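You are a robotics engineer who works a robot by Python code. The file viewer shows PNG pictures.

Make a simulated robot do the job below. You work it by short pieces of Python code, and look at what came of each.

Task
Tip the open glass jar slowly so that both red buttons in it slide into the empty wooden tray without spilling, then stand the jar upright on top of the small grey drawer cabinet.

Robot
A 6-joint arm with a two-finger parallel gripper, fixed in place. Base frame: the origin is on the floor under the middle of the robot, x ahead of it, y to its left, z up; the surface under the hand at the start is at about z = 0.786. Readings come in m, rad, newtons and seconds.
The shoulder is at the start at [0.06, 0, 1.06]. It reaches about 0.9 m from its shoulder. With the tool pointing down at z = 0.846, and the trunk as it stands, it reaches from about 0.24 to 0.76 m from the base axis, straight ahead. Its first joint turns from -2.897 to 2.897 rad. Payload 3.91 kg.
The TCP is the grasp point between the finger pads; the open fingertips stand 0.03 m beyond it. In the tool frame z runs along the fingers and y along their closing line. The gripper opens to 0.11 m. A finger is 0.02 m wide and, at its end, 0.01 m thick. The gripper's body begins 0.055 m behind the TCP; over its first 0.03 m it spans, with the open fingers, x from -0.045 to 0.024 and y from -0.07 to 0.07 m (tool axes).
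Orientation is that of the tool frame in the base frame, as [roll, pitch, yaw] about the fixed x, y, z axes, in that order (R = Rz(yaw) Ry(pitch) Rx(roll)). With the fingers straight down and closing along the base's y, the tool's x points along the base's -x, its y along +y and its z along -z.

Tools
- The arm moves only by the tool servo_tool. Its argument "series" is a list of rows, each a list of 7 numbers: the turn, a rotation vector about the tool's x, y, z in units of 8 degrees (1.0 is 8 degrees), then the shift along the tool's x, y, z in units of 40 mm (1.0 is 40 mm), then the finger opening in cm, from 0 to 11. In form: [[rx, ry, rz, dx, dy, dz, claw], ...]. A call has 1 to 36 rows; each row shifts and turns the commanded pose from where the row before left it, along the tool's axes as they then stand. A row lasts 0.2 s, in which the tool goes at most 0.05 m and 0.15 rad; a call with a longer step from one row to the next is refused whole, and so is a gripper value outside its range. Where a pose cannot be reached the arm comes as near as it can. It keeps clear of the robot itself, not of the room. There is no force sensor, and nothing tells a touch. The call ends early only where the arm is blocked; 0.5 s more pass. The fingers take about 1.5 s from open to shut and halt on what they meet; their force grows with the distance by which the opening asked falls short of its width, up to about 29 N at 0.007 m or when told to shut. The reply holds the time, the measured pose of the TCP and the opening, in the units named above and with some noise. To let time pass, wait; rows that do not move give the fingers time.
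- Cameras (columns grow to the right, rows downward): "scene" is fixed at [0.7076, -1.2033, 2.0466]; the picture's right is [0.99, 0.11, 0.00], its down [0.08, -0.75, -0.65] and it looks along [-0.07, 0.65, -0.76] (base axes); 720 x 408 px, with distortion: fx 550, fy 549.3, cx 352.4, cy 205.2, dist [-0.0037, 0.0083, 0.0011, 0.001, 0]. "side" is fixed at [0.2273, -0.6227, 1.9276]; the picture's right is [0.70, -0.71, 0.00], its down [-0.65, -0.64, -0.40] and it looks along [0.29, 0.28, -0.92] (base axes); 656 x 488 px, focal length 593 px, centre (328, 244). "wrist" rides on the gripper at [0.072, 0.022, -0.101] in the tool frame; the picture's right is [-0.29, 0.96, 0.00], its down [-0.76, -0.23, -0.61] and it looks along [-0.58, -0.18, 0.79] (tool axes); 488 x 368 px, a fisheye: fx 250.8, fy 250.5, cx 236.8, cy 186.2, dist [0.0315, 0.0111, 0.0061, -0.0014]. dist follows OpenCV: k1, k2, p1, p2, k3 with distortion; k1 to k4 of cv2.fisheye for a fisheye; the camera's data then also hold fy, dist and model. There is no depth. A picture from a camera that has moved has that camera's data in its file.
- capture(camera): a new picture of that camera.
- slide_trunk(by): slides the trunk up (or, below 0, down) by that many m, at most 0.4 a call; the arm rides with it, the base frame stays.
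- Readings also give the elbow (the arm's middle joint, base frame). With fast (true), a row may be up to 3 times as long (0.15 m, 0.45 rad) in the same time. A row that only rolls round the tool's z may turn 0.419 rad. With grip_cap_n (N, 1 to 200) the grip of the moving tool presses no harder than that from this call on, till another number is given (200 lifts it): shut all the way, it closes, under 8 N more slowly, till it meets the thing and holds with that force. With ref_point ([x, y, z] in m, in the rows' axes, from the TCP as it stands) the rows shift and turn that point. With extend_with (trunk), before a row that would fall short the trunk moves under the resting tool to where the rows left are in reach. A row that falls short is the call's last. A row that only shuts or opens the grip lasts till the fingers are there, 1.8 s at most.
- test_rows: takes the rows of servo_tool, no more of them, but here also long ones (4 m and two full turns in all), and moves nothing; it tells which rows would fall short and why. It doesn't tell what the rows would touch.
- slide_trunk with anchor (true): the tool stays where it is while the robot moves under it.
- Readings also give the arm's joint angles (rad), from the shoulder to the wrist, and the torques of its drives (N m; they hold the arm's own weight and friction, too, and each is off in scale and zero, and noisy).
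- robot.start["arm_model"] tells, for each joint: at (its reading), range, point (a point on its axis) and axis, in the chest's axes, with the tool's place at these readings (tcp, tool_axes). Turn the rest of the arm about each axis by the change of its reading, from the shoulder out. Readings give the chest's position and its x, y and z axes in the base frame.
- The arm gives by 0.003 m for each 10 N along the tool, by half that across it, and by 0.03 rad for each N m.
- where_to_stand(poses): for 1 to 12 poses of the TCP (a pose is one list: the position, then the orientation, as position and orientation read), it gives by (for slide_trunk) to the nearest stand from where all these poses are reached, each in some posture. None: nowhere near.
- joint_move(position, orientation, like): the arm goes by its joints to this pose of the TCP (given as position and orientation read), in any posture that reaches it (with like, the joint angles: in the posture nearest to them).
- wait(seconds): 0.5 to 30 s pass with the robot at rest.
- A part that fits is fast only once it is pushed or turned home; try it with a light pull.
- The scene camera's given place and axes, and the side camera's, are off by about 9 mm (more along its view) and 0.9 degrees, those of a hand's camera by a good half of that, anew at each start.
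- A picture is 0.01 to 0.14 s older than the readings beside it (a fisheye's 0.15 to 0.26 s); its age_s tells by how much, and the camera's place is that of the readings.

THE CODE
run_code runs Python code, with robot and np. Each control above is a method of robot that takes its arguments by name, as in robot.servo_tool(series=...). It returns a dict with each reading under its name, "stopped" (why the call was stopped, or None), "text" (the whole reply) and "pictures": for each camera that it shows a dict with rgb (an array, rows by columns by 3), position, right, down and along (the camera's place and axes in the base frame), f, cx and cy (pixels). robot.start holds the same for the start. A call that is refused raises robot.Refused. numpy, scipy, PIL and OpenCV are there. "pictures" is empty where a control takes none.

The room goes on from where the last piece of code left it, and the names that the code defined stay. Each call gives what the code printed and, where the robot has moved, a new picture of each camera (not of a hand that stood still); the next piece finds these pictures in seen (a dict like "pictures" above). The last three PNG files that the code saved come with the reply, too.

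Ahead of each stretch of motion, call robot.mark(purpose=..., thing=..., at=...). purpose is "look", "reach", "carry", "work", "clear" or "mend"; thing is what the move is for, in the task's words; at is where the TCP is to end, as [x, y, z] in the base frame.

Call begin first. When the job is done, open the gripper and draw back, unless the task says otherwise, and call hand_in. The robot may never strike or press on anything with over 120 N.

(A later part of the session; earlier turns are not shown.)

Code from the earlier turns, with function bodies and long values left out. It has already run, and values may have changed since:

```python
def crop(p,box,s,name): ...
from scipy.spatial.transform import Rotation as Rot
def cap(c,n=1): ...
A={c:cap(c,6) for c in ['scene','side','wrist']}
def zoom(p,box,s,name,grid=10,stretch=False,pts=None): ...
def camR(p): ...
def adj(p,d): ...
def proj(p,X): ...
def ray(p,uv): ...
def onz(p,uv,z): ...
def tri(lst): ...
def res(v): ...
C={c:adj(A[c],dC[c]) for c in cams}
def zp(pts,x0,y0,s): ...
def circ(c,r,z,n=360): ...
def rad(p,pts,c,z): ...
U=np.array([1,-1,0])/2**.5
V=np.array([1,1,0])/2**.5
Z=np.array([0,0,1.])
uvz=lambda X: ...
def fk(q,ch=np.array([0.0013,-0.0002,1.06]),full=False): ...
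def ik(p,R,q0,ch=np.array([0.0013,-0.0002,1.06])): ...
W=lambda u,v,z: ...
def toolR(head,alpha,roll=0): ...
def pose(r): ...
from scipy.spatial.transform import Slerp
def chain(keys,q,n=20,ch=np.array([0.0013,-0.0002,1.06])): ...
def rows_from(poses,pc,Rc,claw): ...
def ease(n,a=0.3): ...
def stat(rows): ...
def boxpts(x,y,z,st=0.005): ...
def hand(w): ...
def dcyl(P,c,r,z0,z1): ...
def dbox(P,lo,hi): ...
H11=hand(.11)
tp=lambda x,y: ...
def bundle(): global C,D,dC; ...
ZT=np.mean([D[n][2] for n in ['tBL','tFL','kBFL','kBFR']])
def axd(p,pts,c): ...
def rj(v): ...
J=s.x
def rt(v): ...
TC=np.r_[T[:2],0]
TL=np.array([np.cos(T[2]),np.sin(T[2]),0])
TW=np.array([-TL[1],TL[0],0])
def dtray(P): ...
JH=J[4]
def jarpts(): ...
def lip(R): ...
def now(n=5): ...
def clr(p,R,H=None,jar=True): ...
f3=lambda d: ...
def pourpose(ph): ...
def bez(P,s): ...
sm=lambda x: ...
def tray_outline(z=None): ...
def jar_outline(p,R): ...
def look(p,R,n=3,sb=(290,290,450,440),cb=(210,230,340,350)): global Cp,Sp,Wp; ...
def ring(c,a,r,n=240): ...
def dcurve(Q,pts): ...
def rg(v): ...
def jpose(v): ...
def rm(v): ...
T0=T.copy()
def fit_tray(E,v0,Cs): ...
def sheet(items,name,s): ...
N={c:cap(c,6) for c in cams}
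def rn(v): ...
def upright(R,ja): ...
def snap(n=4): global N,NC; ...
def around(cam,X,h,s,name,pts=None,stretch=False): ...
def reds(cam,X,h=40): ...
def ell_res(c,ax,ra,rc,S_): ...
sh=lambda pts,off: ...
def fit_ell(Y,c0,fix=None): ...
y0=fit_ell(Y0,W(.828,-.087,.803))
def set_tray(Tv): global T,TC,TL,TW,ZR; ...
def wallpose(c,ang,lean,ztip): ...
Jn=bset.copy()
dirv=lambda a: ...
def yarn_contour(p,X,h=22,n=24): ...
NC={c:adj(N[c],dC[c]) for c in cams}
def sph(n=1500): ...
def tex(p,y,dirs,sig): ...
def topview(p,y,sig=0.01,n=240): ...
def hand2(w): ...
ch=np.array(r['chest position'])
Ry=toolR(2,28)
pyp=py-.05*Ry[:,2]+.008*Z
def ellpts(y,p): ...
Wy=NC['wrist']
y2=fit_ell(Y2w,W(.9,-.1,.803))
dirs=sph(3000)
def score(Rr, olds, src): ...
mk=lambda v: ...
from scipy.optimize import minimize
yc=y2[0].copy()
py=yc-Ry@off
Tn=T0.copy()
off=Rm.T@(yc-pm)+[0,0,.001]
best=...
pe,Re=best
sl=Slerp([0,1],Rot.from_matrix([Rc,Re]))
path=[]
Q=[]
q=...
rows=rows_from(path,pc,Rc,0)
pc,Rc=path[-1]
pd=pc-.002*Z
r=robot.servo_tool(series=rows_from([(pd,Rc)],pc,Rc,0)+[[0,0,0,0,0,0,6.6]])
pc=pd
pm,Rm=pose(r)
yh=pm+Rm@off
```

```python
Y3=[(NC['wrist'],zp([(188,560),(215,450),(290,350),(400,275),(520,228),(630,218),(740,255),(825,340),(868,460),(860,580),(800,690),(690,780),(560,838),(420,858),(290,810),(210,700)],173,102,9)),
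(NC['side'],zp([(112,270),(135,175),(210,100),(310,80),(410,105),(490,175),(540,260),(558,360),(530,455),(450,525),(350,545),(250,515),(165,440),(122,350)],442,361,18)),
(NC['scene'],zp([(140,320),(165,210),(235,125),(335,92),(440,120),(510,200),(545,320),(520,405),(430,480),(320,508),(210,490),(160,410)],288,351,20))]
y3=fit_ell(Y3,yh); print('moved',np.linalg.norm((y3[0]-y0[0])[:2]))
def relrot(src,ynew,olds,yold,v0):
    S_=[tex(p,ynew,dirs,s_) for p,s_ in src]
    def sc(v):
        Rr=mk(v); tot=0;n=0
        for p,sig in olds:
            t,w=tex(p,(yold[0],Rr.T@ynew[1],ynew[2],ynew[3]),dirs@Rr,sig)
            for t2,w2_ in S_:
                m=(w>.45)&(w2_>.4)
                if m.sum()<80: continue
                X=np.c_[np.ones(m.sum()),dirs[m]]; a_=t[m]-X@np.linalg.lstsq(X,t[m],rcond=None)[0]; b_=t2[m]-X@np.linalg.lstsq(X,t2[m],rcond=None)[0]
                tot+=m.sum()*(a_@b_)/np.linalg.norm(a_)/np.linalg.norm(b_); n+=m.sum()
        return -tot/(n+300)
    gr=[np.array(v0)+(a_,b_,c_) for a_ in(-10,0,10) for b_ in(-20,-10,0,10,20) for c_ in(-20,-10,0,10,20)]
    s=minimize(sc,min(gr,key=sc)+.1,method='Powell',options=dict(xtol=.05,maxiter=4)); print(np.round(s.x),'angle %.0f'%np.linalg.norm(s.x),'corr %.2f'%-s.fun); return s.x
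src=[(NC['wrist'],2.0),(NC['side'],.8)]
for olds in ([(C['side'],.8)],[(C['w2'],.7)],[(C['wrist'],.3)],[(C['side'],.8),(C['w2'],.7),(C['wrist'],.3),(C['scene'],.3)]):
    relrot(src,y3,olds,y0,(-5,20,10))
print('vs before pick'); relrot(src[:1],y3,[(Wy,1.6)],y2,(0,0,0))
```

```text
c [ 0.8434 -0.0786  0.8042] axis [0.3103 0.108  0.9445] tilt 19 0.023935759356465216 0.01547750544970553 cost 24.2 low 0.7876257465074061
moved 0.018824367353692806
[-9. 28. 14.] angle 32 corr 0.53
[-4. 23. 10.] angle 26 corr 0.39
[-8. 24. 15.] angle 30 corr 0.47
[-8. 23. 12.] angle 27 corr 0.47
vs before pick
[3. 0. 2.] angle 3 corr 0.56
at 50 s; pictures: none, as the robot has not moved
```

```python
yb=y3[0].copy(); yb[2]=.8035
Rrel=Rot.from_rotvec(np.radians(4)*U).as_matrix()@toolR(1,26); Rgr=mk((-8,24,12))@Rrel
off=np.array([-.002,0,.021]); off0=Rc.T@(yb-pc)
q=np.array(r['joint angles']); sl=Slerp([0,1],Rot.from_matrix([Rc,Rgr])); p1=[]; info=[]
for s in ease(12,.35):
    R=sl(s).as_matrix(); p=yb-R@(off0+(off-off0)*s); p1.append((p,R)); q,e=ik(p,R,q,ch); P=p+hand2(.066)@R.T; d=dtray(P); d[(P@V<-.108)&(P@U>.72)]=1
    info.append(np.r_[q[3:],e,d.min(),np.linalg.norm((P-yb)*[1,1,1.4],axis=1).min()-.024])
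sl=Slerp([0,1],Rot.from_matrix([Rgr,Rrel])); p2=[]
for s in ease(13,.35):
    R=sl(sm((s-.05)/.9)).as_matrix(); p=yb+(-.002*U-.004*V)*s+.005*np.sin(np.pi*s)*Z-R@off; p2.append((p,R)); q,e=ik(p,R,q,ch); P=p+hand2(.05)@R.T; d=dtray(P); d[(P@V<-.108)&(P@U>.72)]=1
    info.append(np.r_[q[3:],e,d.min(),0])
info=np.array(info); print(np.round(info,3))
assert info[:,4].max()<1e-3 and info[:,5].min()>.002 and info[:,0].min()>.1
rows=rows_from(p1,pc,Rc,6.6)+[[0,0,0,0,0,0,0]]*3; stat(rows)
robot.mark(purpose="mend",thing="ball of yarn",at=[float(x) for x in p1[-1][0]])
r=robot.servo_tool(series=rows,grip_cap_n=10); print(r['gripper_width'],r['position'],r['stopped'])
pc,Rc=p1[-1]
assert .03<r['gripper_width']<.05
robot.mark(purpose="mend",thing="ball of yarn",at=[float(x) for x in p2[-1][0]])
r=robot.servo_tool(series=rows_from(p2,pc,Rc,0)+[[0,0,0,0,0,0,6.6]]); print(r['text'])
pc,Rc=p2[-1]; pm,Rm=pose(r)
snap(8); yh=pm+Rm@off; around('wrist',yh,60,9,'a.png'); around('side',yh,18,18,'b.png'); around('scene',yh,15,20,'c.png')
```

```text
[[0.742 2.281 0.322 0.855 0.    0.003 0.008]
 [0.734 2.183 0.305 0.939 0.    0.005 0.008]
 [0.717 1.973 0.281 1.123 0.    0.008 0.008]
 [0.688 1.652 0.27  1.41  0.    0.008 0.008]
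 [0.652 1.308 0.286 1.719 0.    0.007 0.008]
 [0.608 1.018 0.33  1.977 0.    0.007 0.009]
 [0.555 0.798 0.395 2.164 0.    0.006 0.009]
 [0.492 0.637 0.476 2.294 0.    0.005 0.009]
 [0.421 0.522 0.564 2.38  0.    0.005 0.009]
 [0.357 0.452 0.638 2.429 0.    0.005 0.009]
 [0.318 0.42  0.681 2.45  0.    0.004 0.009]
 [0.309 0.413 0.69  2.454 0.    0.004 0.009]
 [0.309 0.413 0.69  2.454 0.    0.005 0.   ]
 [0.311 0.413 0.691 2.454 0.    0.005 0.   ]
 [0.328 0.424 0.676 2.446 0.    0.006 0.   ]
 [0.389 0.474 0.611 2.41  0.    0.008 0.   ]
 [0.478 0.586 0.506 2.324 0.    0.009 0.   ]
 [0.566 0.786 0.394 2.159 0.    0.01  0.   ]
 [0.64  1.116 0.305 1.868 0.    0.01  0.   ]
 [0.693 1.557 0.265 1.465 0.    0.009 0.   ]
 [0.725 1.935 0.274 1.119 0.    0.008 0.   ]
 [0.739 2.121 0.292 0.951 0.    0.006 0.   ]
 [0.741 2.16  0.298 0.915 0.    0.005 0.   ]
 [0.74  2.161 0.299 0.914 0.    0.005 0.   ]
 [0.74  2.161 0.299 0.914 0.    0.004 0.   ]]
15 rows; max turn 0.066 rad, max shift 0.001 m
0.0391 [0.5314, -0.6454, 0.8209] None
time: 59.6
position: [0.5229, -0.6404, 0.8151]
orientation: [-2.994, -1.111, -0.903]
gripper_width: 0.0663
joint angles: [1.007, 1.461, 0.0, 0.747, 2.169, 0.293, 0.904]
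joint torques: [0.49, -25.48, -0.08, -5.83, 0.29, 0.54, -0.07]
elbow: [0.2541, -0.3029, 1.13]
joints allow a turn about the tool's z of: [2.094, -3.84]
trunk travel left (down, up): [-0.5, 0.09]
chest position: [0.0007, -0.0008, 1.0602]
chest axes: [[1.0, 0.0, -0.0007], [0.0, 1.0, 0.001], [0.0007, -0.001, 1.0]]
a.png wrist box 172 103 scale 9
b.png side box 441 362 scale 18
c.png scene box 287 350 scale 20
at 60 s; pictures: scene, wrist, side, a.png, b.png, c.png
```

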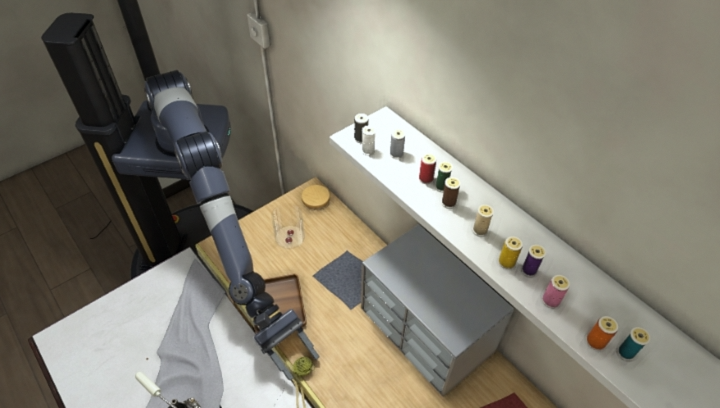

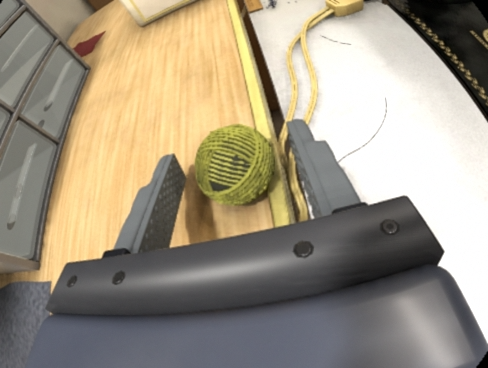

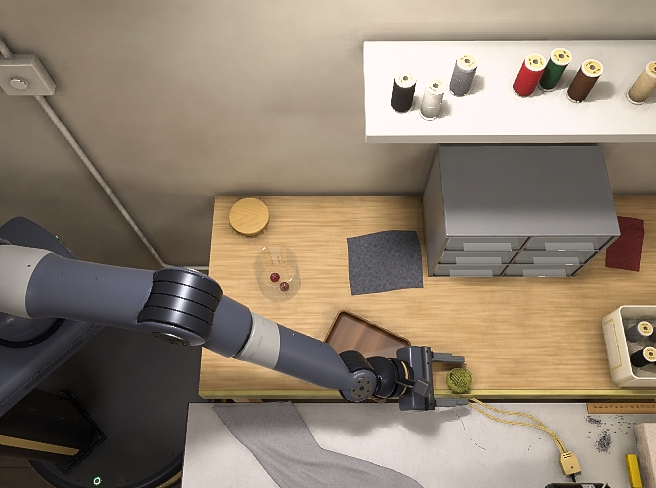

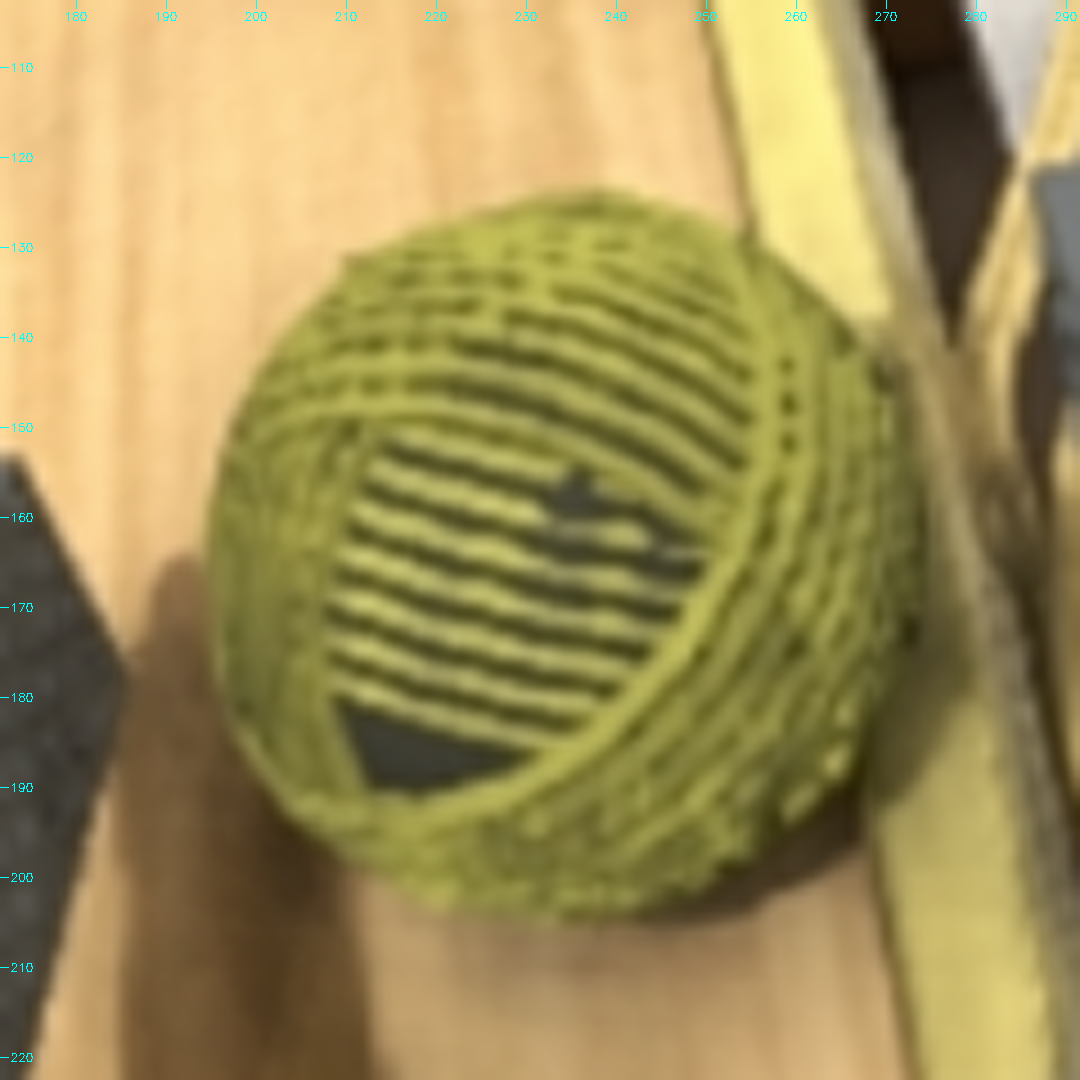

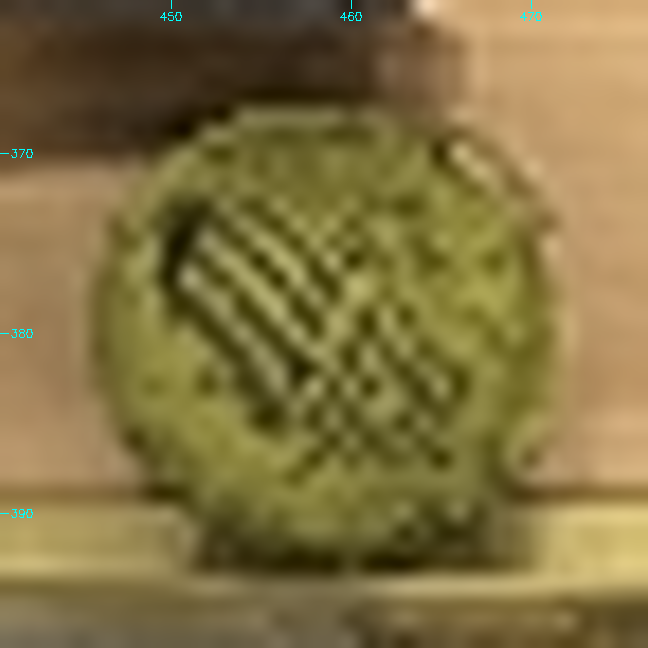

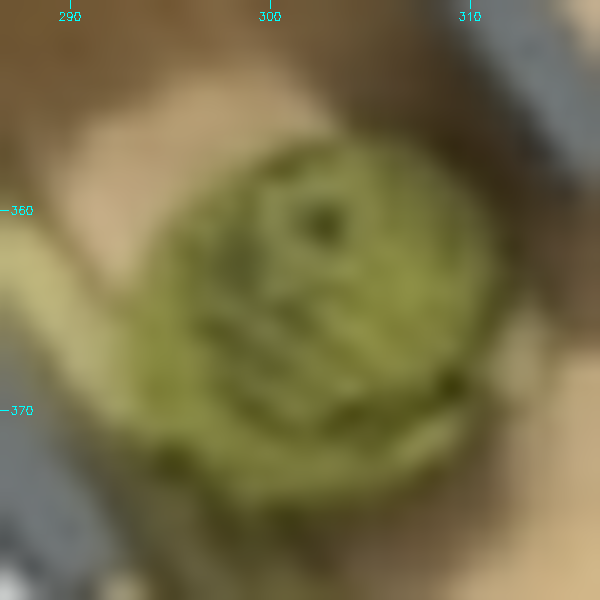

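```python
yarn=W(.839,-.083,.803)
print(reds('side',Jn),reds('scene',Jn))
around('side',Jn+.05*Z,38,12,'a.png',stretch=True); around('scene',Jn+.05*Z,35,12,'b.png')
rs=[x[0] for x in reds('side',Jn)]
bs=[onz(NC['side'],x,.7938) for x in rs]; print([uvz(x) for x in bs])
# same detector on the start picture, for the offset from the jar's axis
Ns,NCs=N,NC; N,NC=A,C; b0=[onz(C['side'],x[0],.7938) for x in reds('side',np.r_[J[:2],ZT])]; N,NC=Ns,NCs
print('start',np.mean(b0,0),J[:2])
Jn=np.r_[np.mean(bs,0)[:2],ZT]; print(Jn,uvz(Jn))
Rg=toolR(45,20); hd=dirv(45); pg=np.r_[Jn[:2],.835]-.005*hd; ppre=pg-.095*Rg[:,2]+.01*Z
sl=Slerp([0,1],Rot.from_matrix([Rc,Rg])); path=[]; claws=[]; q=np.array(r['joint angles'])
for s in ease(22,.3):
    p=bez([pc,pc-.04*Rc[:,2]+.07*Z,W(.66,-.08,.92),ppre-.08*hd+.03*U+.03*Z,ppre],s); R=sl(sm((s-.1)/.85)).as_matrix()
    w=6.6 if s<.2 else 11
    path.append((p,R)); claws.append(w); q,e=ik(p,R,q,ch); P=p+hand2(w/100)@R.T
    print('%.2f'%s,uvz(p),np.round(q,2),'e %.4f jar %.3f'%(e,dcyl(P,Jn,.043,ZT,ZT+JH).min()),'tray %.3f yarn %.3f'%(dtray(P).min(),np.linalg.norm(P-yarn,axis=1).min()-.024))
rows=rows_from(path,pm,Rc,claws); stat(rows)
print(ik(pg,Rg,q,ch), dtray(pg+H11@Rg.T).min())
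```

```text
[(array([274.5, 277. ]), np.int32(40)), (array([283.925, 286.3  ]), np.int32(40))] [(array([289.5, 232. ]), np.int32(12)), (array([288.2667, 239.8   ]), np.int32(15))]
a.png side box 240 234 scale 12
b.png scene box 254 191 scale 12
[array([0.4877, 0.127 , 0.7938]), array([0.5073, 0.1072, 0.7938])]
start [ 0.3396 -0.2735  0.7938] [ 0.3398 -0.2729]
[ 0.4346 -0.269   0.7862] [0.4975 0.1171 0.7862]
0.00 [ 0.8231 -0.0837  0.8153] [1.01 1.46 0.   0.74 2.16 0.3  0.91] e 0.0000 jar 0.155 tray 0.004 yarn 0.009
0.02 [ 0.8211 -0.0837  0.8197] [1.01 1.45 0.   0.76 2.17 0.3  0.9 ] e 0.0000 jar 0.155 tray 0.008 yarn 0.008
0.04 [ 0.8166 -0.0838  0.8282] [1.01 1.42 0.   0.8  2.19 0.31 0.88] e 0.0000 jar 0.154 tray 0.013 yarn 0.008
0.08 [ 0.8082 -0.0838  0.8401] [1.02 1.37 0.   0.86 2.23 0.32 0.84] e 0.0000 jar 0.154 tray 0.021 yarn 0.011
0.13 [ 0.7948 -0.0833  0.8536] [1.02 1.32 0.   0.95 2.27 0.34 0.79] e 0.0000 jar 0.154 tray 0.033 yarn 0.022
0.19 [ 0.7757 -0.082   0.867 ] [1.03 1.25 0.   1.05 2.29 0.39 0.74] e 0.0000 jar 0.156 tray 0.044 yarn 0.039
0.25 [ 0.7516 -0.0794  0.8786] [1.05 1.19 0.   1.17 2.28 0.46 0.71] e 0.0000 jar 0.144 tray 0.056 yarn 0.068
0.31 [ 0.7238 -0.0755  0.8878] [1.08 1.13 0.   1.28 2.24 0.54 0.69] e 0.0000 jar 0.131 tray 0.064 yarn 0.088
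0.38 [ 0.6928 -0.0701  0.8949] [1.11 1.08 0.   1.39 2.19 0.64 0.66] e 0.0000 jar 0.121 tray 0.068 yarn 0.111
0.44 [ 0.6592 -0.0633  0.8999] [1.14 1.03 0.   1.49 2.13 0.74 0.62] e 0.0000 jar 0.110 tray 0.069 yarn 0.137
0.50 [ 0.6238 -0.055   0.9031] [1.18 0.99 0.   1.59 2.07 0.83 0.58] e 0.0000 jar 0.094 tray 0.073 yarn 0.163
0.56 [ 0.5878 -0.0452  0.9046] [1.22 0.96 0.   1.69 2.   0.92 0.52] e 0.0000 jar 0.072 tray 0.075 yarn 0.192
0.62 [ 0.5521 -0.0341  0.9045] [1.26 0.94 0.   1.77 1.93 1.   0.46] e 0.0000 jar 0.048 tray 0.076 yarn 0.222
0.69 [ 0.5181 -0.0217  0.903 ] [1.29 0.93 0.   1.85 1.86 1.07 0.39] e 0.0000 jar 0.026 tray 0.075 yarn 0.252
0.75 [ 0.4873 -0.0084  0.9001] [1.31 0.93 0.   1.92 1.81 1.12 0.32] e 0.0000 jar 0.020 tray 0.075 yarn 0.280
0.81 [0.4613 0.0058 0.8961] [1.33 0.93 0.   1.98 1.78 1.16 0.25] e 0.0000 jar 0.027 tray 0.083 yarn 0.305
0.87 [0.4426 0.0196 0.8913] [1.33 0.94 0.   2.03 1.77 1.18 0.18] e 0.0000 jar 0.036 tray 0.083 yarn 0.323
0.92 [0.4325 0.0317 0.8865] [1.31 0.96 0.   2.06 1.79 1.19 0.13] e 0.0000 jar 0.042 tray 0.078 yarn 0.335
0.96 [0.4293 0.0409 0.8823] [1.29 0.97 0.   2.08 1.82 1.2  0.1 ] e 0.0000 jar 0.043 tray 0.074 yarn 0.339
0.98 [0.4296 0.0469 0.8793] [1.27 0.98 0.   2.08 1.84 1.2  0.08] e 0.0000 jar 0.042 tray 0.071 yarn 0.340
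1.00 [0.4306 0.0499 0.8778] [1.26 0.99 0.   2.08 1.86 1.2  0.07] e 0.0000 jar 0.041 tray 0.069 yarn 0.340
1.00 [0.4309 0.0504 0.8775] [1.26 0.99 0.   2.08 1.86 1.2  0.07] e 0.0000 jar 0.040 tray 0.069 yarn 0.339
22 rows; max turn 0.084 rad, max shift 0.037 m
(array([0.99  , 1.1312, 0.    , 1.9073, 2.1171, 1.1666, 0.0935]), np.float64(6.41477322775853e-07)) 0.025331035206048735
at 60 s; pictures: a.png, b.png
```

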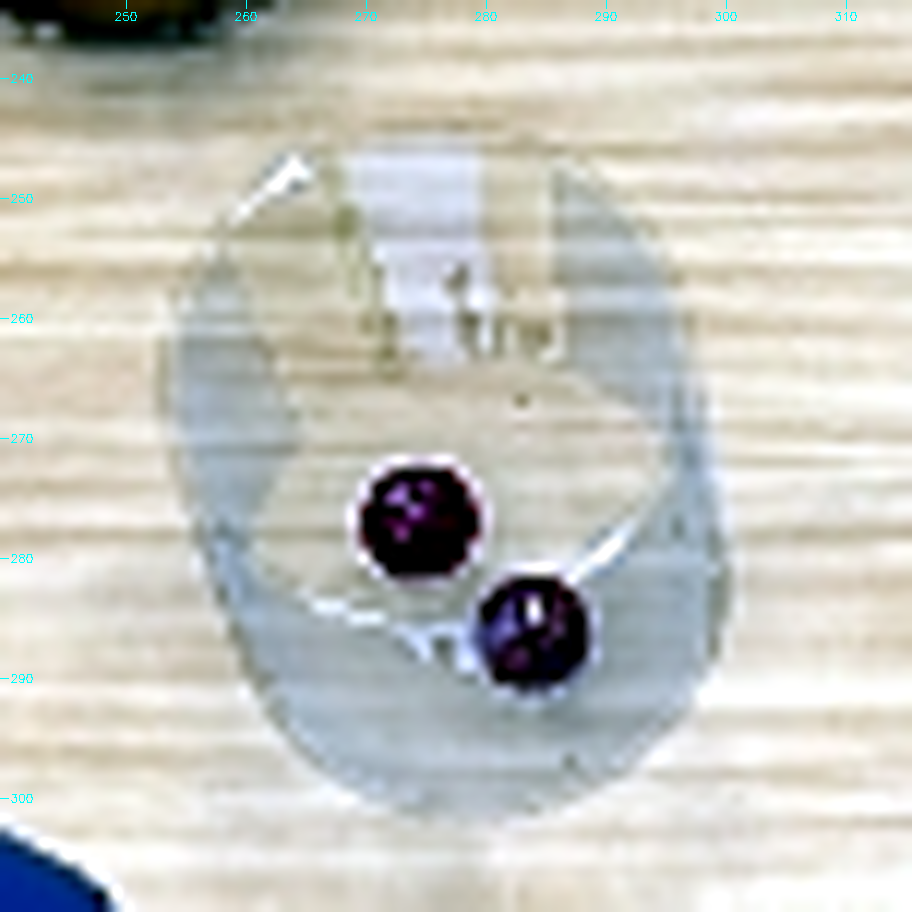

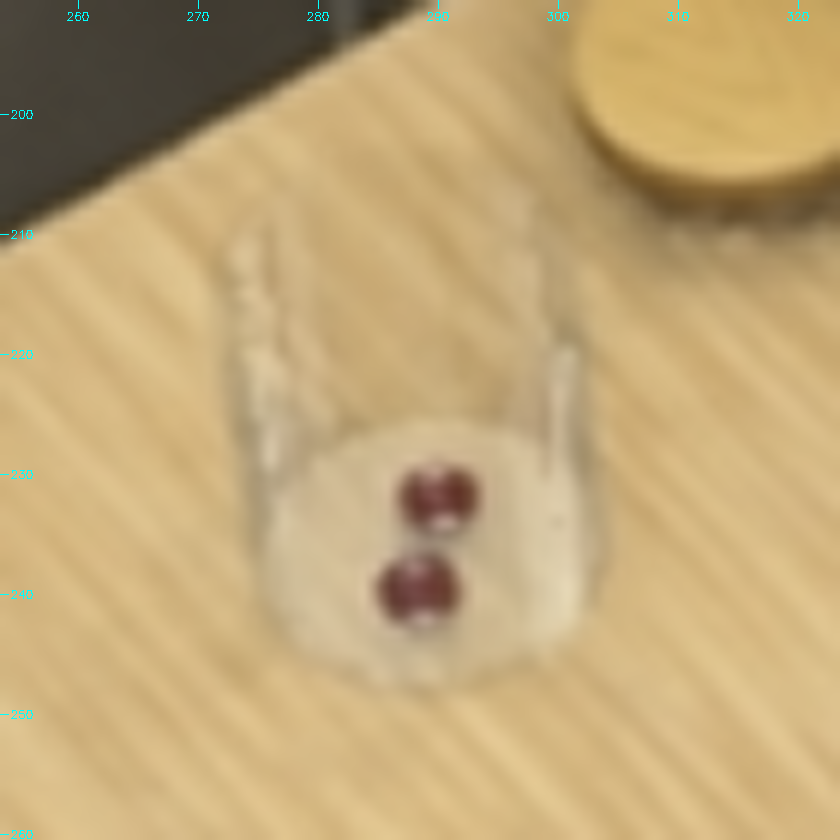

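```python
robot.mark(purpose="mend",thing="open glass jar",at=[float(x) for x in ppre])
r=robot.servo_tool(series=rows,grip_cap_n=200); print(r['text'])
pc,Rc=path[-1]; pm,Rm=pose(r); print('err',pm-pc,Rot.from_matrix(Rc.T@Rm).as_rotvec())
snap(6)
pts=np.r_[ring(Jn+Z*JH,Z,.0414,80),ring(Jn+Z*.003,Z,.0414,80)]
around('wrist',Jn+.06*Z,95,5,'a.png',pts,stretch=True)
zoom(N['side'],(300,295,490,415),7,'b.png',pts=proj(NC['side'],tray_outline()))
print([ (x,uvz(onz(NC['wrist'],x,.7938))) for x,_ in reds('wrist',Jn,60)])
```

```text
time: 64.4
position: [0.3428, -0.2681, 0.8772]
orientation: [-3.139, -1.221, -0.007]
gripper_width: 0.1101
joint angles: [1.248, 0.988, 0.0, 2.082, 1.873, 1.199, 0.073]
joint torques: [0.5, -15.05, 0.0, 0.39, 0.15, 0.88, -0.1]
elbow: [0.152, -0.2711, 1.2865]
joints allow a turn about the tool's z of: [2.793, -2.967]
trunk travel left (down, up): [-0.5, 0.09]
chest position: [-0.0006, -0.0009, 1.06]
chest axes: [[1.0, 0.0, -0.0002], [0.0, 1.0, 0.0005], [0.0002, -0.0005, 1.0]]
err [ 0.0025  0.0009 -0.0003] [-0.004  -0.0007  0.0024]
a.png wrist box 136 9 scale 5
[(array([261.2637, 142.8407]), array([0.5053, 0.1058, 0.7938])), (array([233.5915, 150.5305]), array([0.4856, 0.1251, 0.7938]))]
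at 64 s; pictures: scene, wrist, side, a.png, b.png
```

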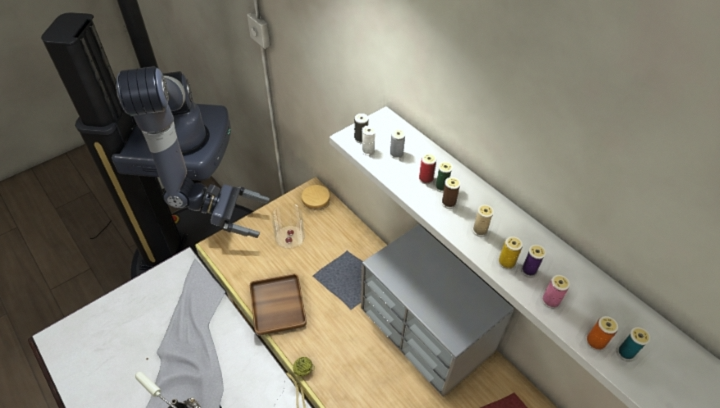

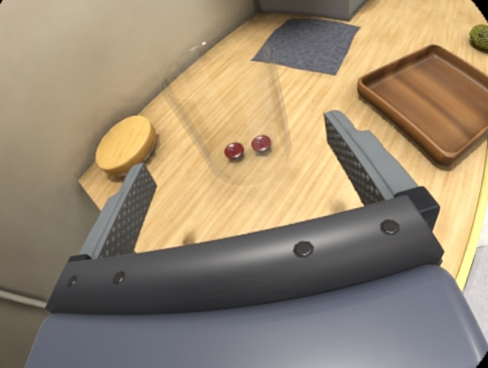

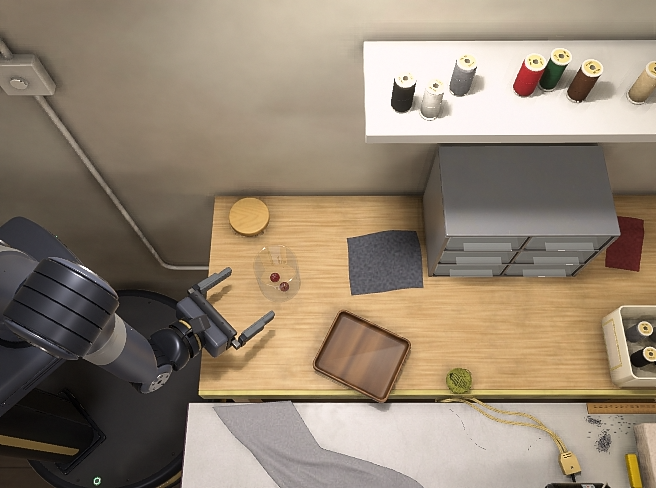

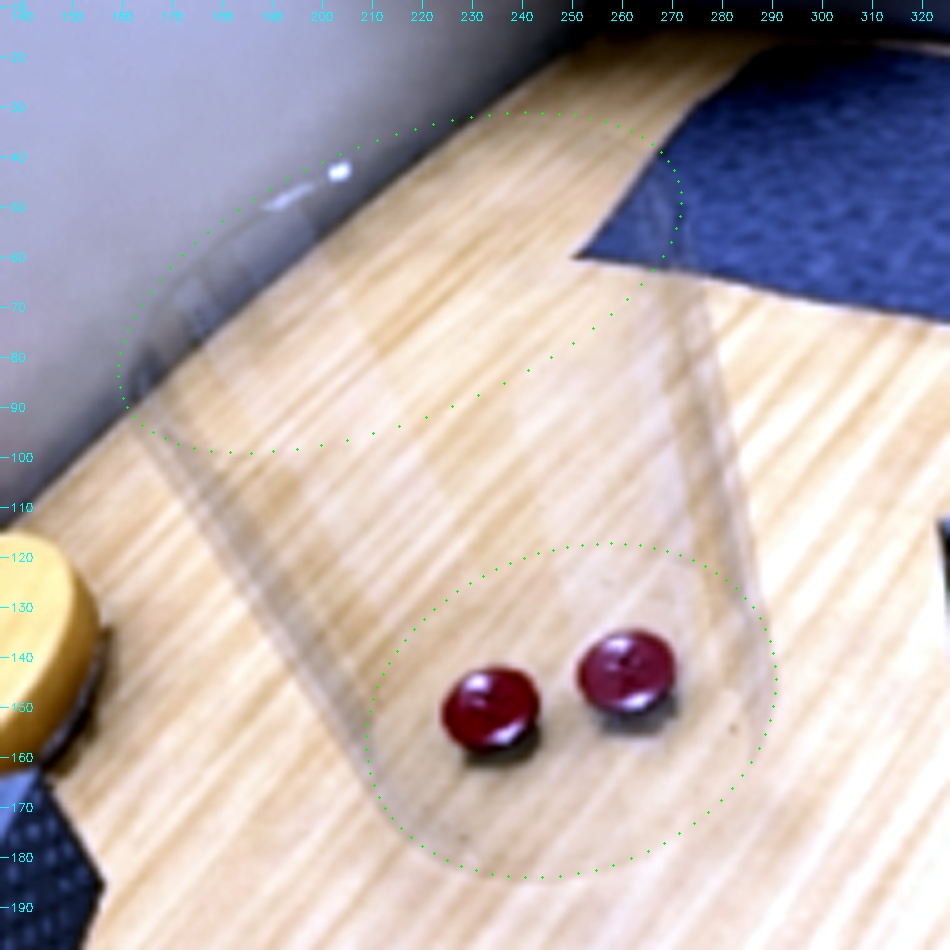

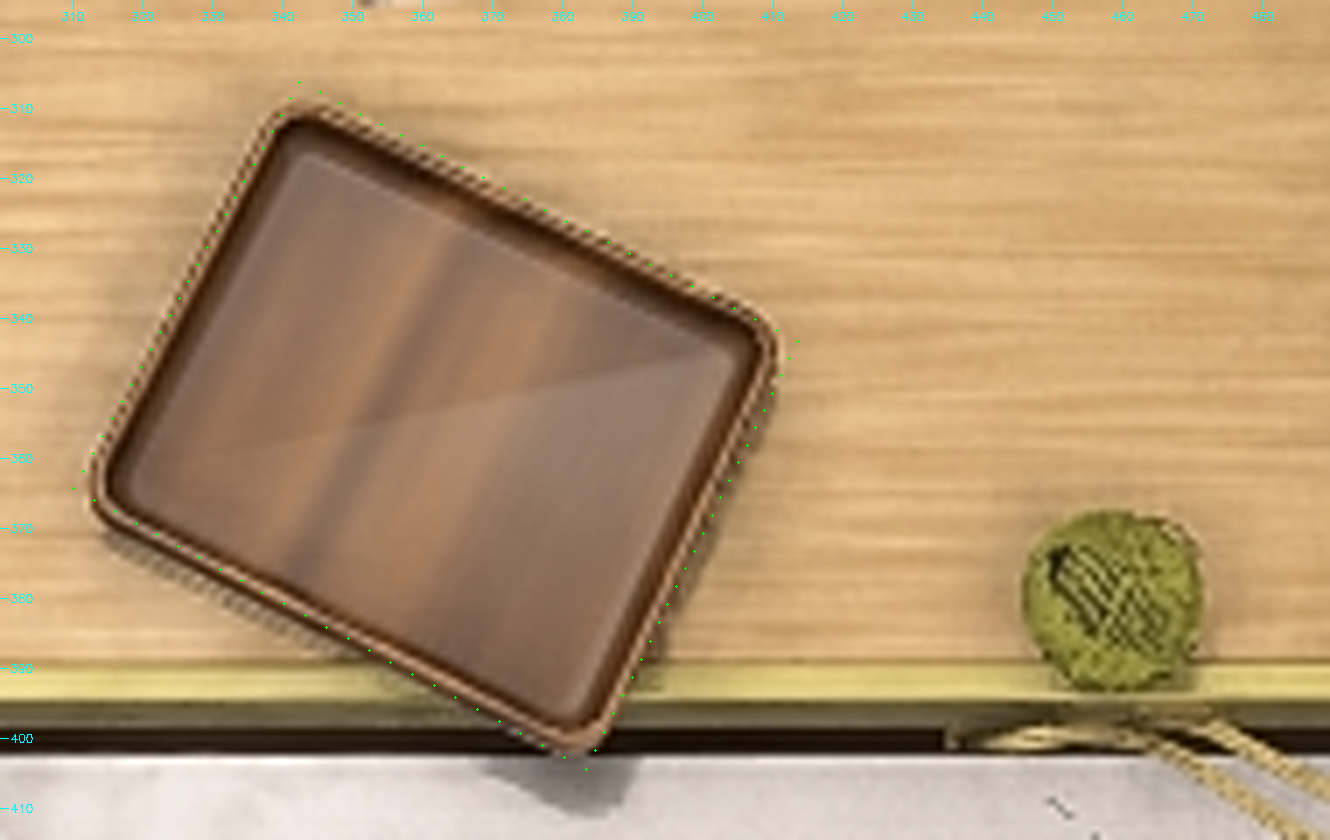

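```python
Jn=W(.4965,.116,ZT); pg=np.r_[Jn[:2],.835]-.005*hd
path=[(pm+(pg-pm)*s,Rg) for s in ease(9,.4)]
rows=rows_from(path,pm,Rc,11)+[[0,0,0,0,0,0,0]]*5
robot.mark(purpose="mend",thing="open glass jar",at=[float(x) for x in pg])
r=robot.servo_tool(series=rows); print(r['text'])
pc,Rc=path[-1]; pG,RG_=pose(r); print('err',pG-pc)
snap(4); G2=N['wrist']; g_reds=reds('wrist',Jn,70); print(g_reds)
assert .078<r['gripper_width']<.086
path=[(pc+.025*s*Z,Rc) for s in ease(6,.4)]
robot.mark(purpose="carry",thing="open glass jar",at=[float(x) for x in path[-1][0]])
r=robot.servo_tool(series=rows_from(path,pc,Rc,0)); print(r['text'])
pc=path[-1][0]; pm,Rm=pose(r)
snap(4); print(reds('wrist',Jn+.025*Z,70))
sheet([(G2,(70,10,350,260)),(N['wrist'],(70,10,350,260))],'a.png',3)
```

```text
time: 68.0
position: [0.4274, -0.2682, 0.8346]
orientation: [-3.134, -1.22, -0.01]
gripper_width: 0.0849
joint angles: [0.993, 1.129, 0.0, 1.913, 2.119, 1.168, 0.093]
joint torques: [0.87, -16.9, 0.06, -0.1, 0.44, 0.48, -0.05]
elbow: [0.2314, -0.2659, 1.244]
joints allow a turn about the tool's z of: [2.793, -2.967]
trunk travel left (down, up): [-0.5, 0.09]
chest position: [-0.0005, -0.0007, 1.0601]
chest axes: [[1.0, 0.0, -0.0003], [0.0, 1.0, 0.0003], [0.0003, -0.0003, 1.0]]
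err [-0.0007  0.0009 -0.0004]
[(array([266.6053, 195.2829]), np.int32(152)), (array([229.5968, 210.1158]), np.int32(501))]
time: 69.5
position: [0.4273, -0.2688, 0.8609]
orientation: [-3.135, -1.219, -0.012]
gripper_width: 0.0849
joint angles: [0.993, 1.047, 0.0, 1.948, 2.1, 1.141, 0.138]
joint torques: [0.43, -18.24, -0.16, -0.32, 0.29, 1.44, -0.09]
elbow: [0.2237, -0.2512, 1.2655]
joints allow a turn about the tool's z of: [2.793, -3.142]
trunk travel left (down, up): [-0.5, 0.09]
chest position: [-0.0003, -0.001, 1.06]
chest axes: [[1.0, 0.0, -0.0005], [0.0, 1.0, 0.0006], [0.0005, -0.0006, 1.0]]
[(array([266.8727, 195.4424]), np.int32(165)), (array([273.2308, 209.7692]), np.int32(13)), (array([229.6381, 209.8243]), np.int32(478))]
at 70 s; pictures: scene, wrist, side, a.png
```

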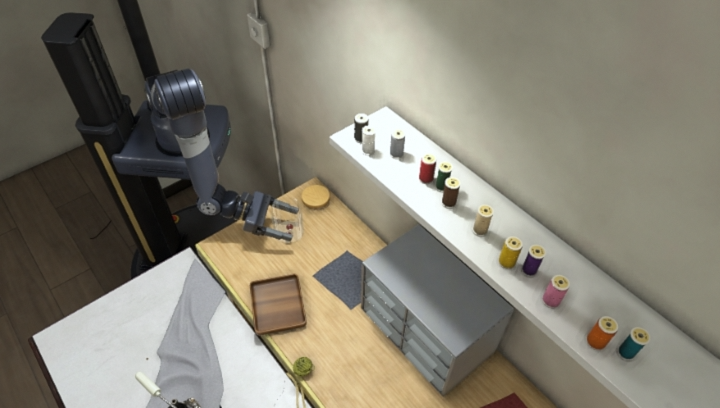

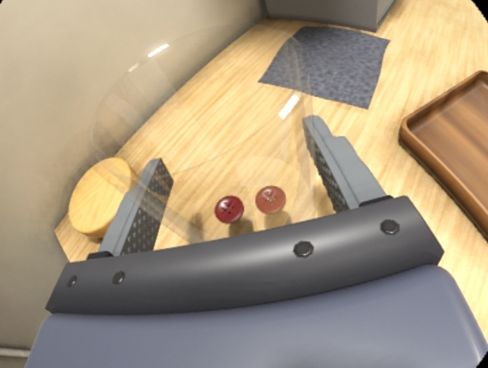

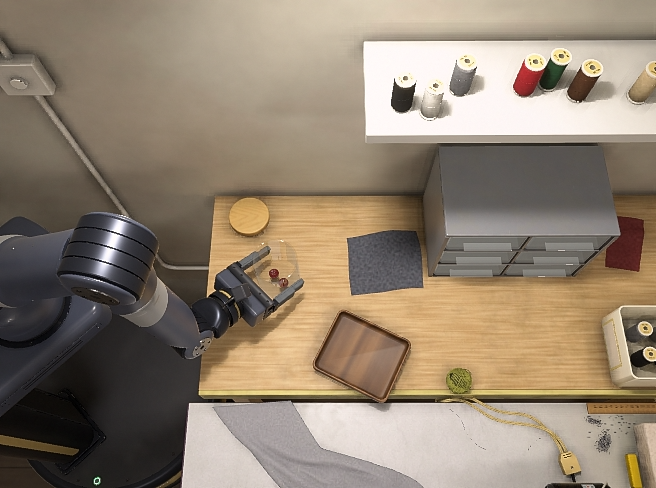

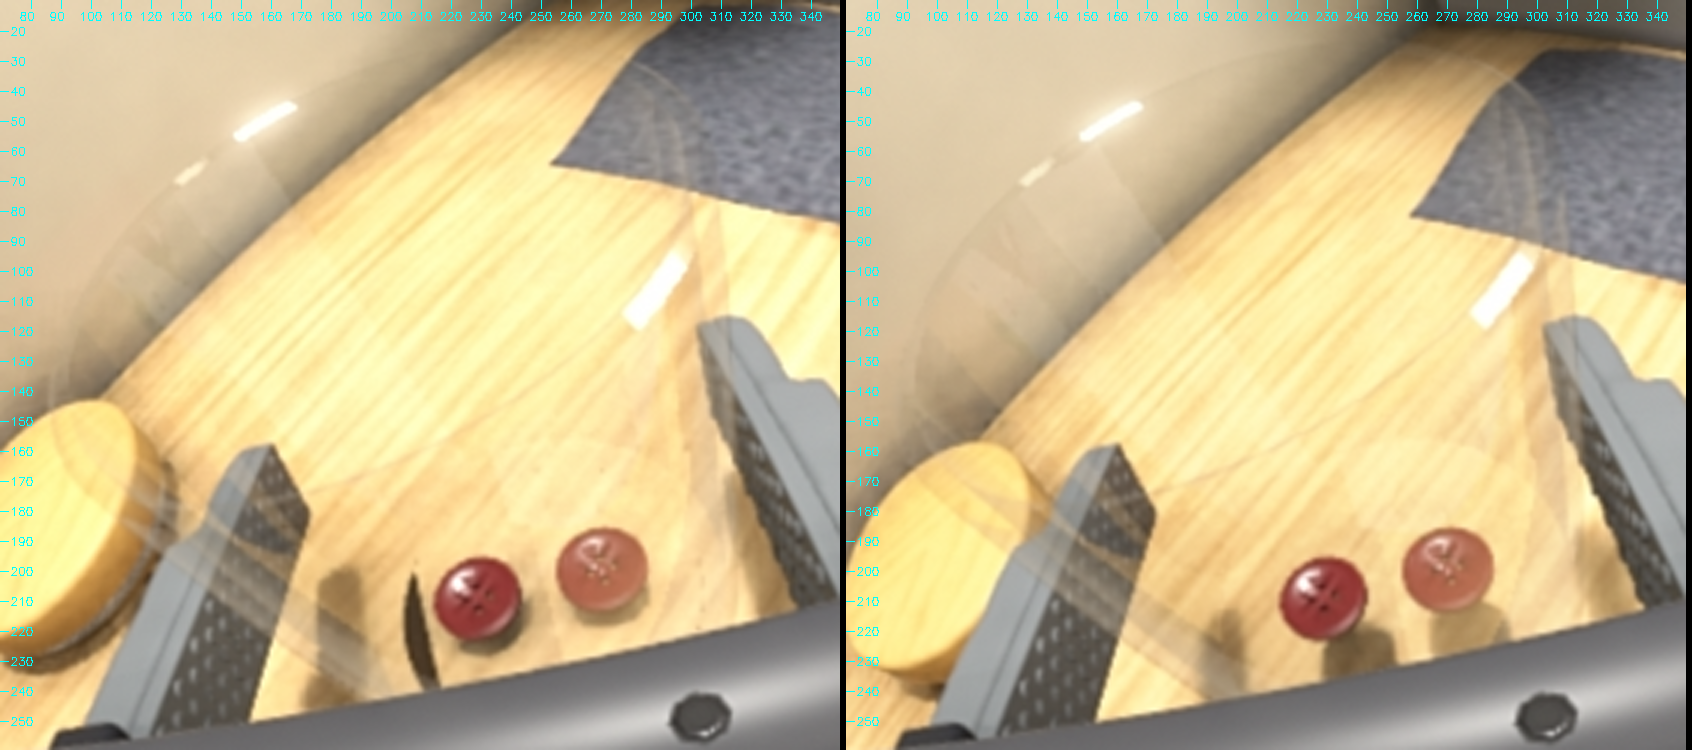

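```python
Jg=np.array([Jn[0],pG[1]]); JR=.0425
ja=RG_.T@Z; jb=RG_.T@(np.r_[Jg,ZT]-pG); print(ja,jb)
JP=(np.concatenate([circ(Jg,JR,z,48) for z in np.linspace(ZT,ZT+JH,12)])-pG)@RG_
H8=hand2(.085); LT=TC+0.018*TL
def pourpose(ph):
    R=toolR(25,20,-ph); l=lip(toolR(25,20,-ph)) if ph>=112 else None
    if l is None:
        l1=lip(toolR(25,20,-112)); l0=lip(toolR(25,20,-104)); k=sm((ph-85)/54)*2
        l=l0+(l1-l0)*k
    z=np.interp(ph,[0,40,95,120,135,150,180],[.897,.891,.8775,.8755,.8795,.8835,.886])
    return np.r_[(LT-l)[:2],z],R
for ph in list(range(0,161,10)):
    p,R=pourpose(ph); print(ph,uvz(p),'lip',uvz(p+lip(R)),f3(clr(p,R)))
pe,Re=pourpose(0); path=[]
for s in ease(17,.3):
    p=bez([pc,pc+.05*Z+(pe-pc)*.1,pe+.012*Z-(pe-pc)*.3,pe],s); path.append((p,toolR(45-20*sm(s),20)))
print([round(clr(p,R)['tray'],3) for p,R in path])
rows=rows_from(path,pm,Rc,0); stat(rows)
robot.mark(purpose="carry",thing="open glass jar",at=[float(x) for x in pe])
r=robot.servo_tool(series=rows); print(r['text'])
pc,Rc=path[-1]; pm,Rm=pose(r); print('err',pm-pc,Rot.from_matrix(Rc.T@Rm).as_rotvec())
look(pm,Rm)
```

```text
[ 0.9391 -0.0026 -0.3436] [-0.0435  0.0001  0.022 ]
0 [ 0.711  -0.0782  0.897 ] lip [ 0.6798 -0.0534  0.9525] {'tray': 0.043, 'yarn': 0.065, 'cab': 0.157, 'cabH': 0.157, 'shelf': 0.336}
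10 [ 0.711  -0.0782  0.8955] lip [ 0.6926 -0.03    0.9433] {'tray': 0.037, 'yarn': 0.064, 'cab': 0.16, 'cabH': 0.16, 'shelf': 0.327}
20 [ 0.711  -0.0782  0.894 ] lip [ 0.6878 -0.0241  0.9327] {'tray': 0.03, 'yarn': 0.062, 'cab': 0.158, 'cabH': 0.163, 'shelf': 0.32}
30 [ 0.711  -0.0782  0.8925] lip [ 0.6834 -0.0199  0.9211] {'tray': 0.025, 'yarn': 0.061, 'cab': 0.154, 'cabH': 0.167, 'shelf': 0.317}
40 [ 0.711  -0.0782  0.891 ] lip [ 0.6794 -0.0175  0.9087] {'tray': 0.021, 'yarn': 0.06, 'cab': 0.152, 'cabH': 0.171, 'shelf': 0.317}
50 [ 0.711  -0.0782  0.8885] lip [ 0.6762 -0.0169  0.8948] {'tray': 0.018, 'yarn': 0.059, 'cab': 0.151, 'cabH': 0.176, 'shelf': 0.312}
60 [ 0.711  -0.0782  0.8861] lip [ 0.6738 -0.0181  0.8808] {'tray': 0.018, 'yarn': 0.057, 'cab': 0.15, 'cabH': 0.182, 'shelf': 0.312}
70 [ 0.711  -0.0782  0.8836] lip [ 0.6724 -0.0209  0.867 ] {'tray': 0.017, 'yarn': 0.056, 'cab': 0.15, 'cabH': 0.188, 'shelf': 0.316}
80 [ 0.711  -0.0782  0.8812] lip [ 0.6721 -0.0253  0.8536] {'tray': 0.014, 'yarn': 0.055, 'cab': 0.152, 'cabH': 0.182, 'shelf': 0.325}
90 [ 0.7109 -0.0779  0.8787] lip [ 0.6728 -0.0307  0.8411] {'tray': 0.012, 'yarn': 0.054, 'cab': 0.154, 'cabH': 0.175, 'shelf': 0.337}
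100 [ 0.71   -0.0759  0.8771] lip [ 0.6739 -0.0355  0.8303] {'tray': 0.01, 'yarn': 0.054, 'cab': 0.155, 'cabH': 0.167, 'shelf': 0.35}
110 [ 0.7085 -0.0728  0.8763] lip [ 0.6757 -0.0398  0.8217] {'tray': 0.01, 'yarn': 0.056, 'cab': 0.158, 'cabH': 0.16, 'shelf': 0.349}
120 [ 0.7047 -0.066   0.8755] lip [ 0.6761 -0.0407  0.8144] {'tray': 0.011, 'yarn': 0.06, 'cab': 0.152, 'cabH': 0.152, 'shelf': 0.348}
130 [ 0.6993 -0.0585  0.8782] lip [ 0.6761 -0.0407  0.8121] {'tray': 0.017, 'yarn': 0.069, 'cab': 0.146, 'cabH': 0.146, 'shelf': 0.34}
140 [ 0.6933 -0.0519  0.8808] lip [ 0.6761 -0.0407  0.8112] {'tray': 0.019, 'yarn': 0.079, 'cab': 0.144, 'cabH': 0.144, 'shelf': 0.333}
150 [ 0.687  -0.0467  0.8835] lip [ 0.6761 -0.0407  0.8116] {'tray': 0.019, 'yarn': 0.09, 'cab': 0.143, 'cabH': 0.144, 'shelf': 0.329}
160 [ 0.6812 -0.0434  0.8843] lip [ 0.6761 -0.0407  0.8113] {'tray': 0.019, 'yarn': 0.1, 'cab': 0.139, 'cabH': 0.146, 'shelf': 0.332}
[np.float64(0.026), np.float64(0.03), np.float64(0.036), np.float64(0.044), np.float64(0.051), np.float64(0.053), np.float64(0.044), np.float64(0.044), np.float64(0.045), np.float64(0.045), np.float64(0.045), np.float64(0.046), np.float64(0.044), np.float64(0.043), np.float64(0.043), np.float64(0.043), np.float64(0.043)]
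17 rows; max turn 0.042 rad, max shift 0.029 m
time: 73.5
position: [0.4466, -0.5589, 0.8966]
orientation: [-3.137, -1.217, -0.353]
gripper_width: 0.0849
joint angles: [1.176, 1.166, 0.0, 1.211, 1.878, 0.812, 0.78]
joint torques: [0.43, -24.68, -0.13, -5.24, 1.04, 1.05, -0.12]
elbow: [0.1847, -0.2978, 1.2286]
joints allow a turn about the tool's z of: [2.094, -3.665]
trunk travel left (down, up): [-0.5, 0.09]
chest position: [0.0004, -0.0003, 1.0596]
chest axes: [[1.0, 0.0, -0.0005], [0.0, 1.0, 0.0011], [0.0005, -0.0011, 1.0]]
err [-0.0009 -0.0009 -0.0004] [ 0.0009 -0.0047  0.0014]
at 73 s; pictures: scene, wrist, side, a.png, b.png, c.png
```

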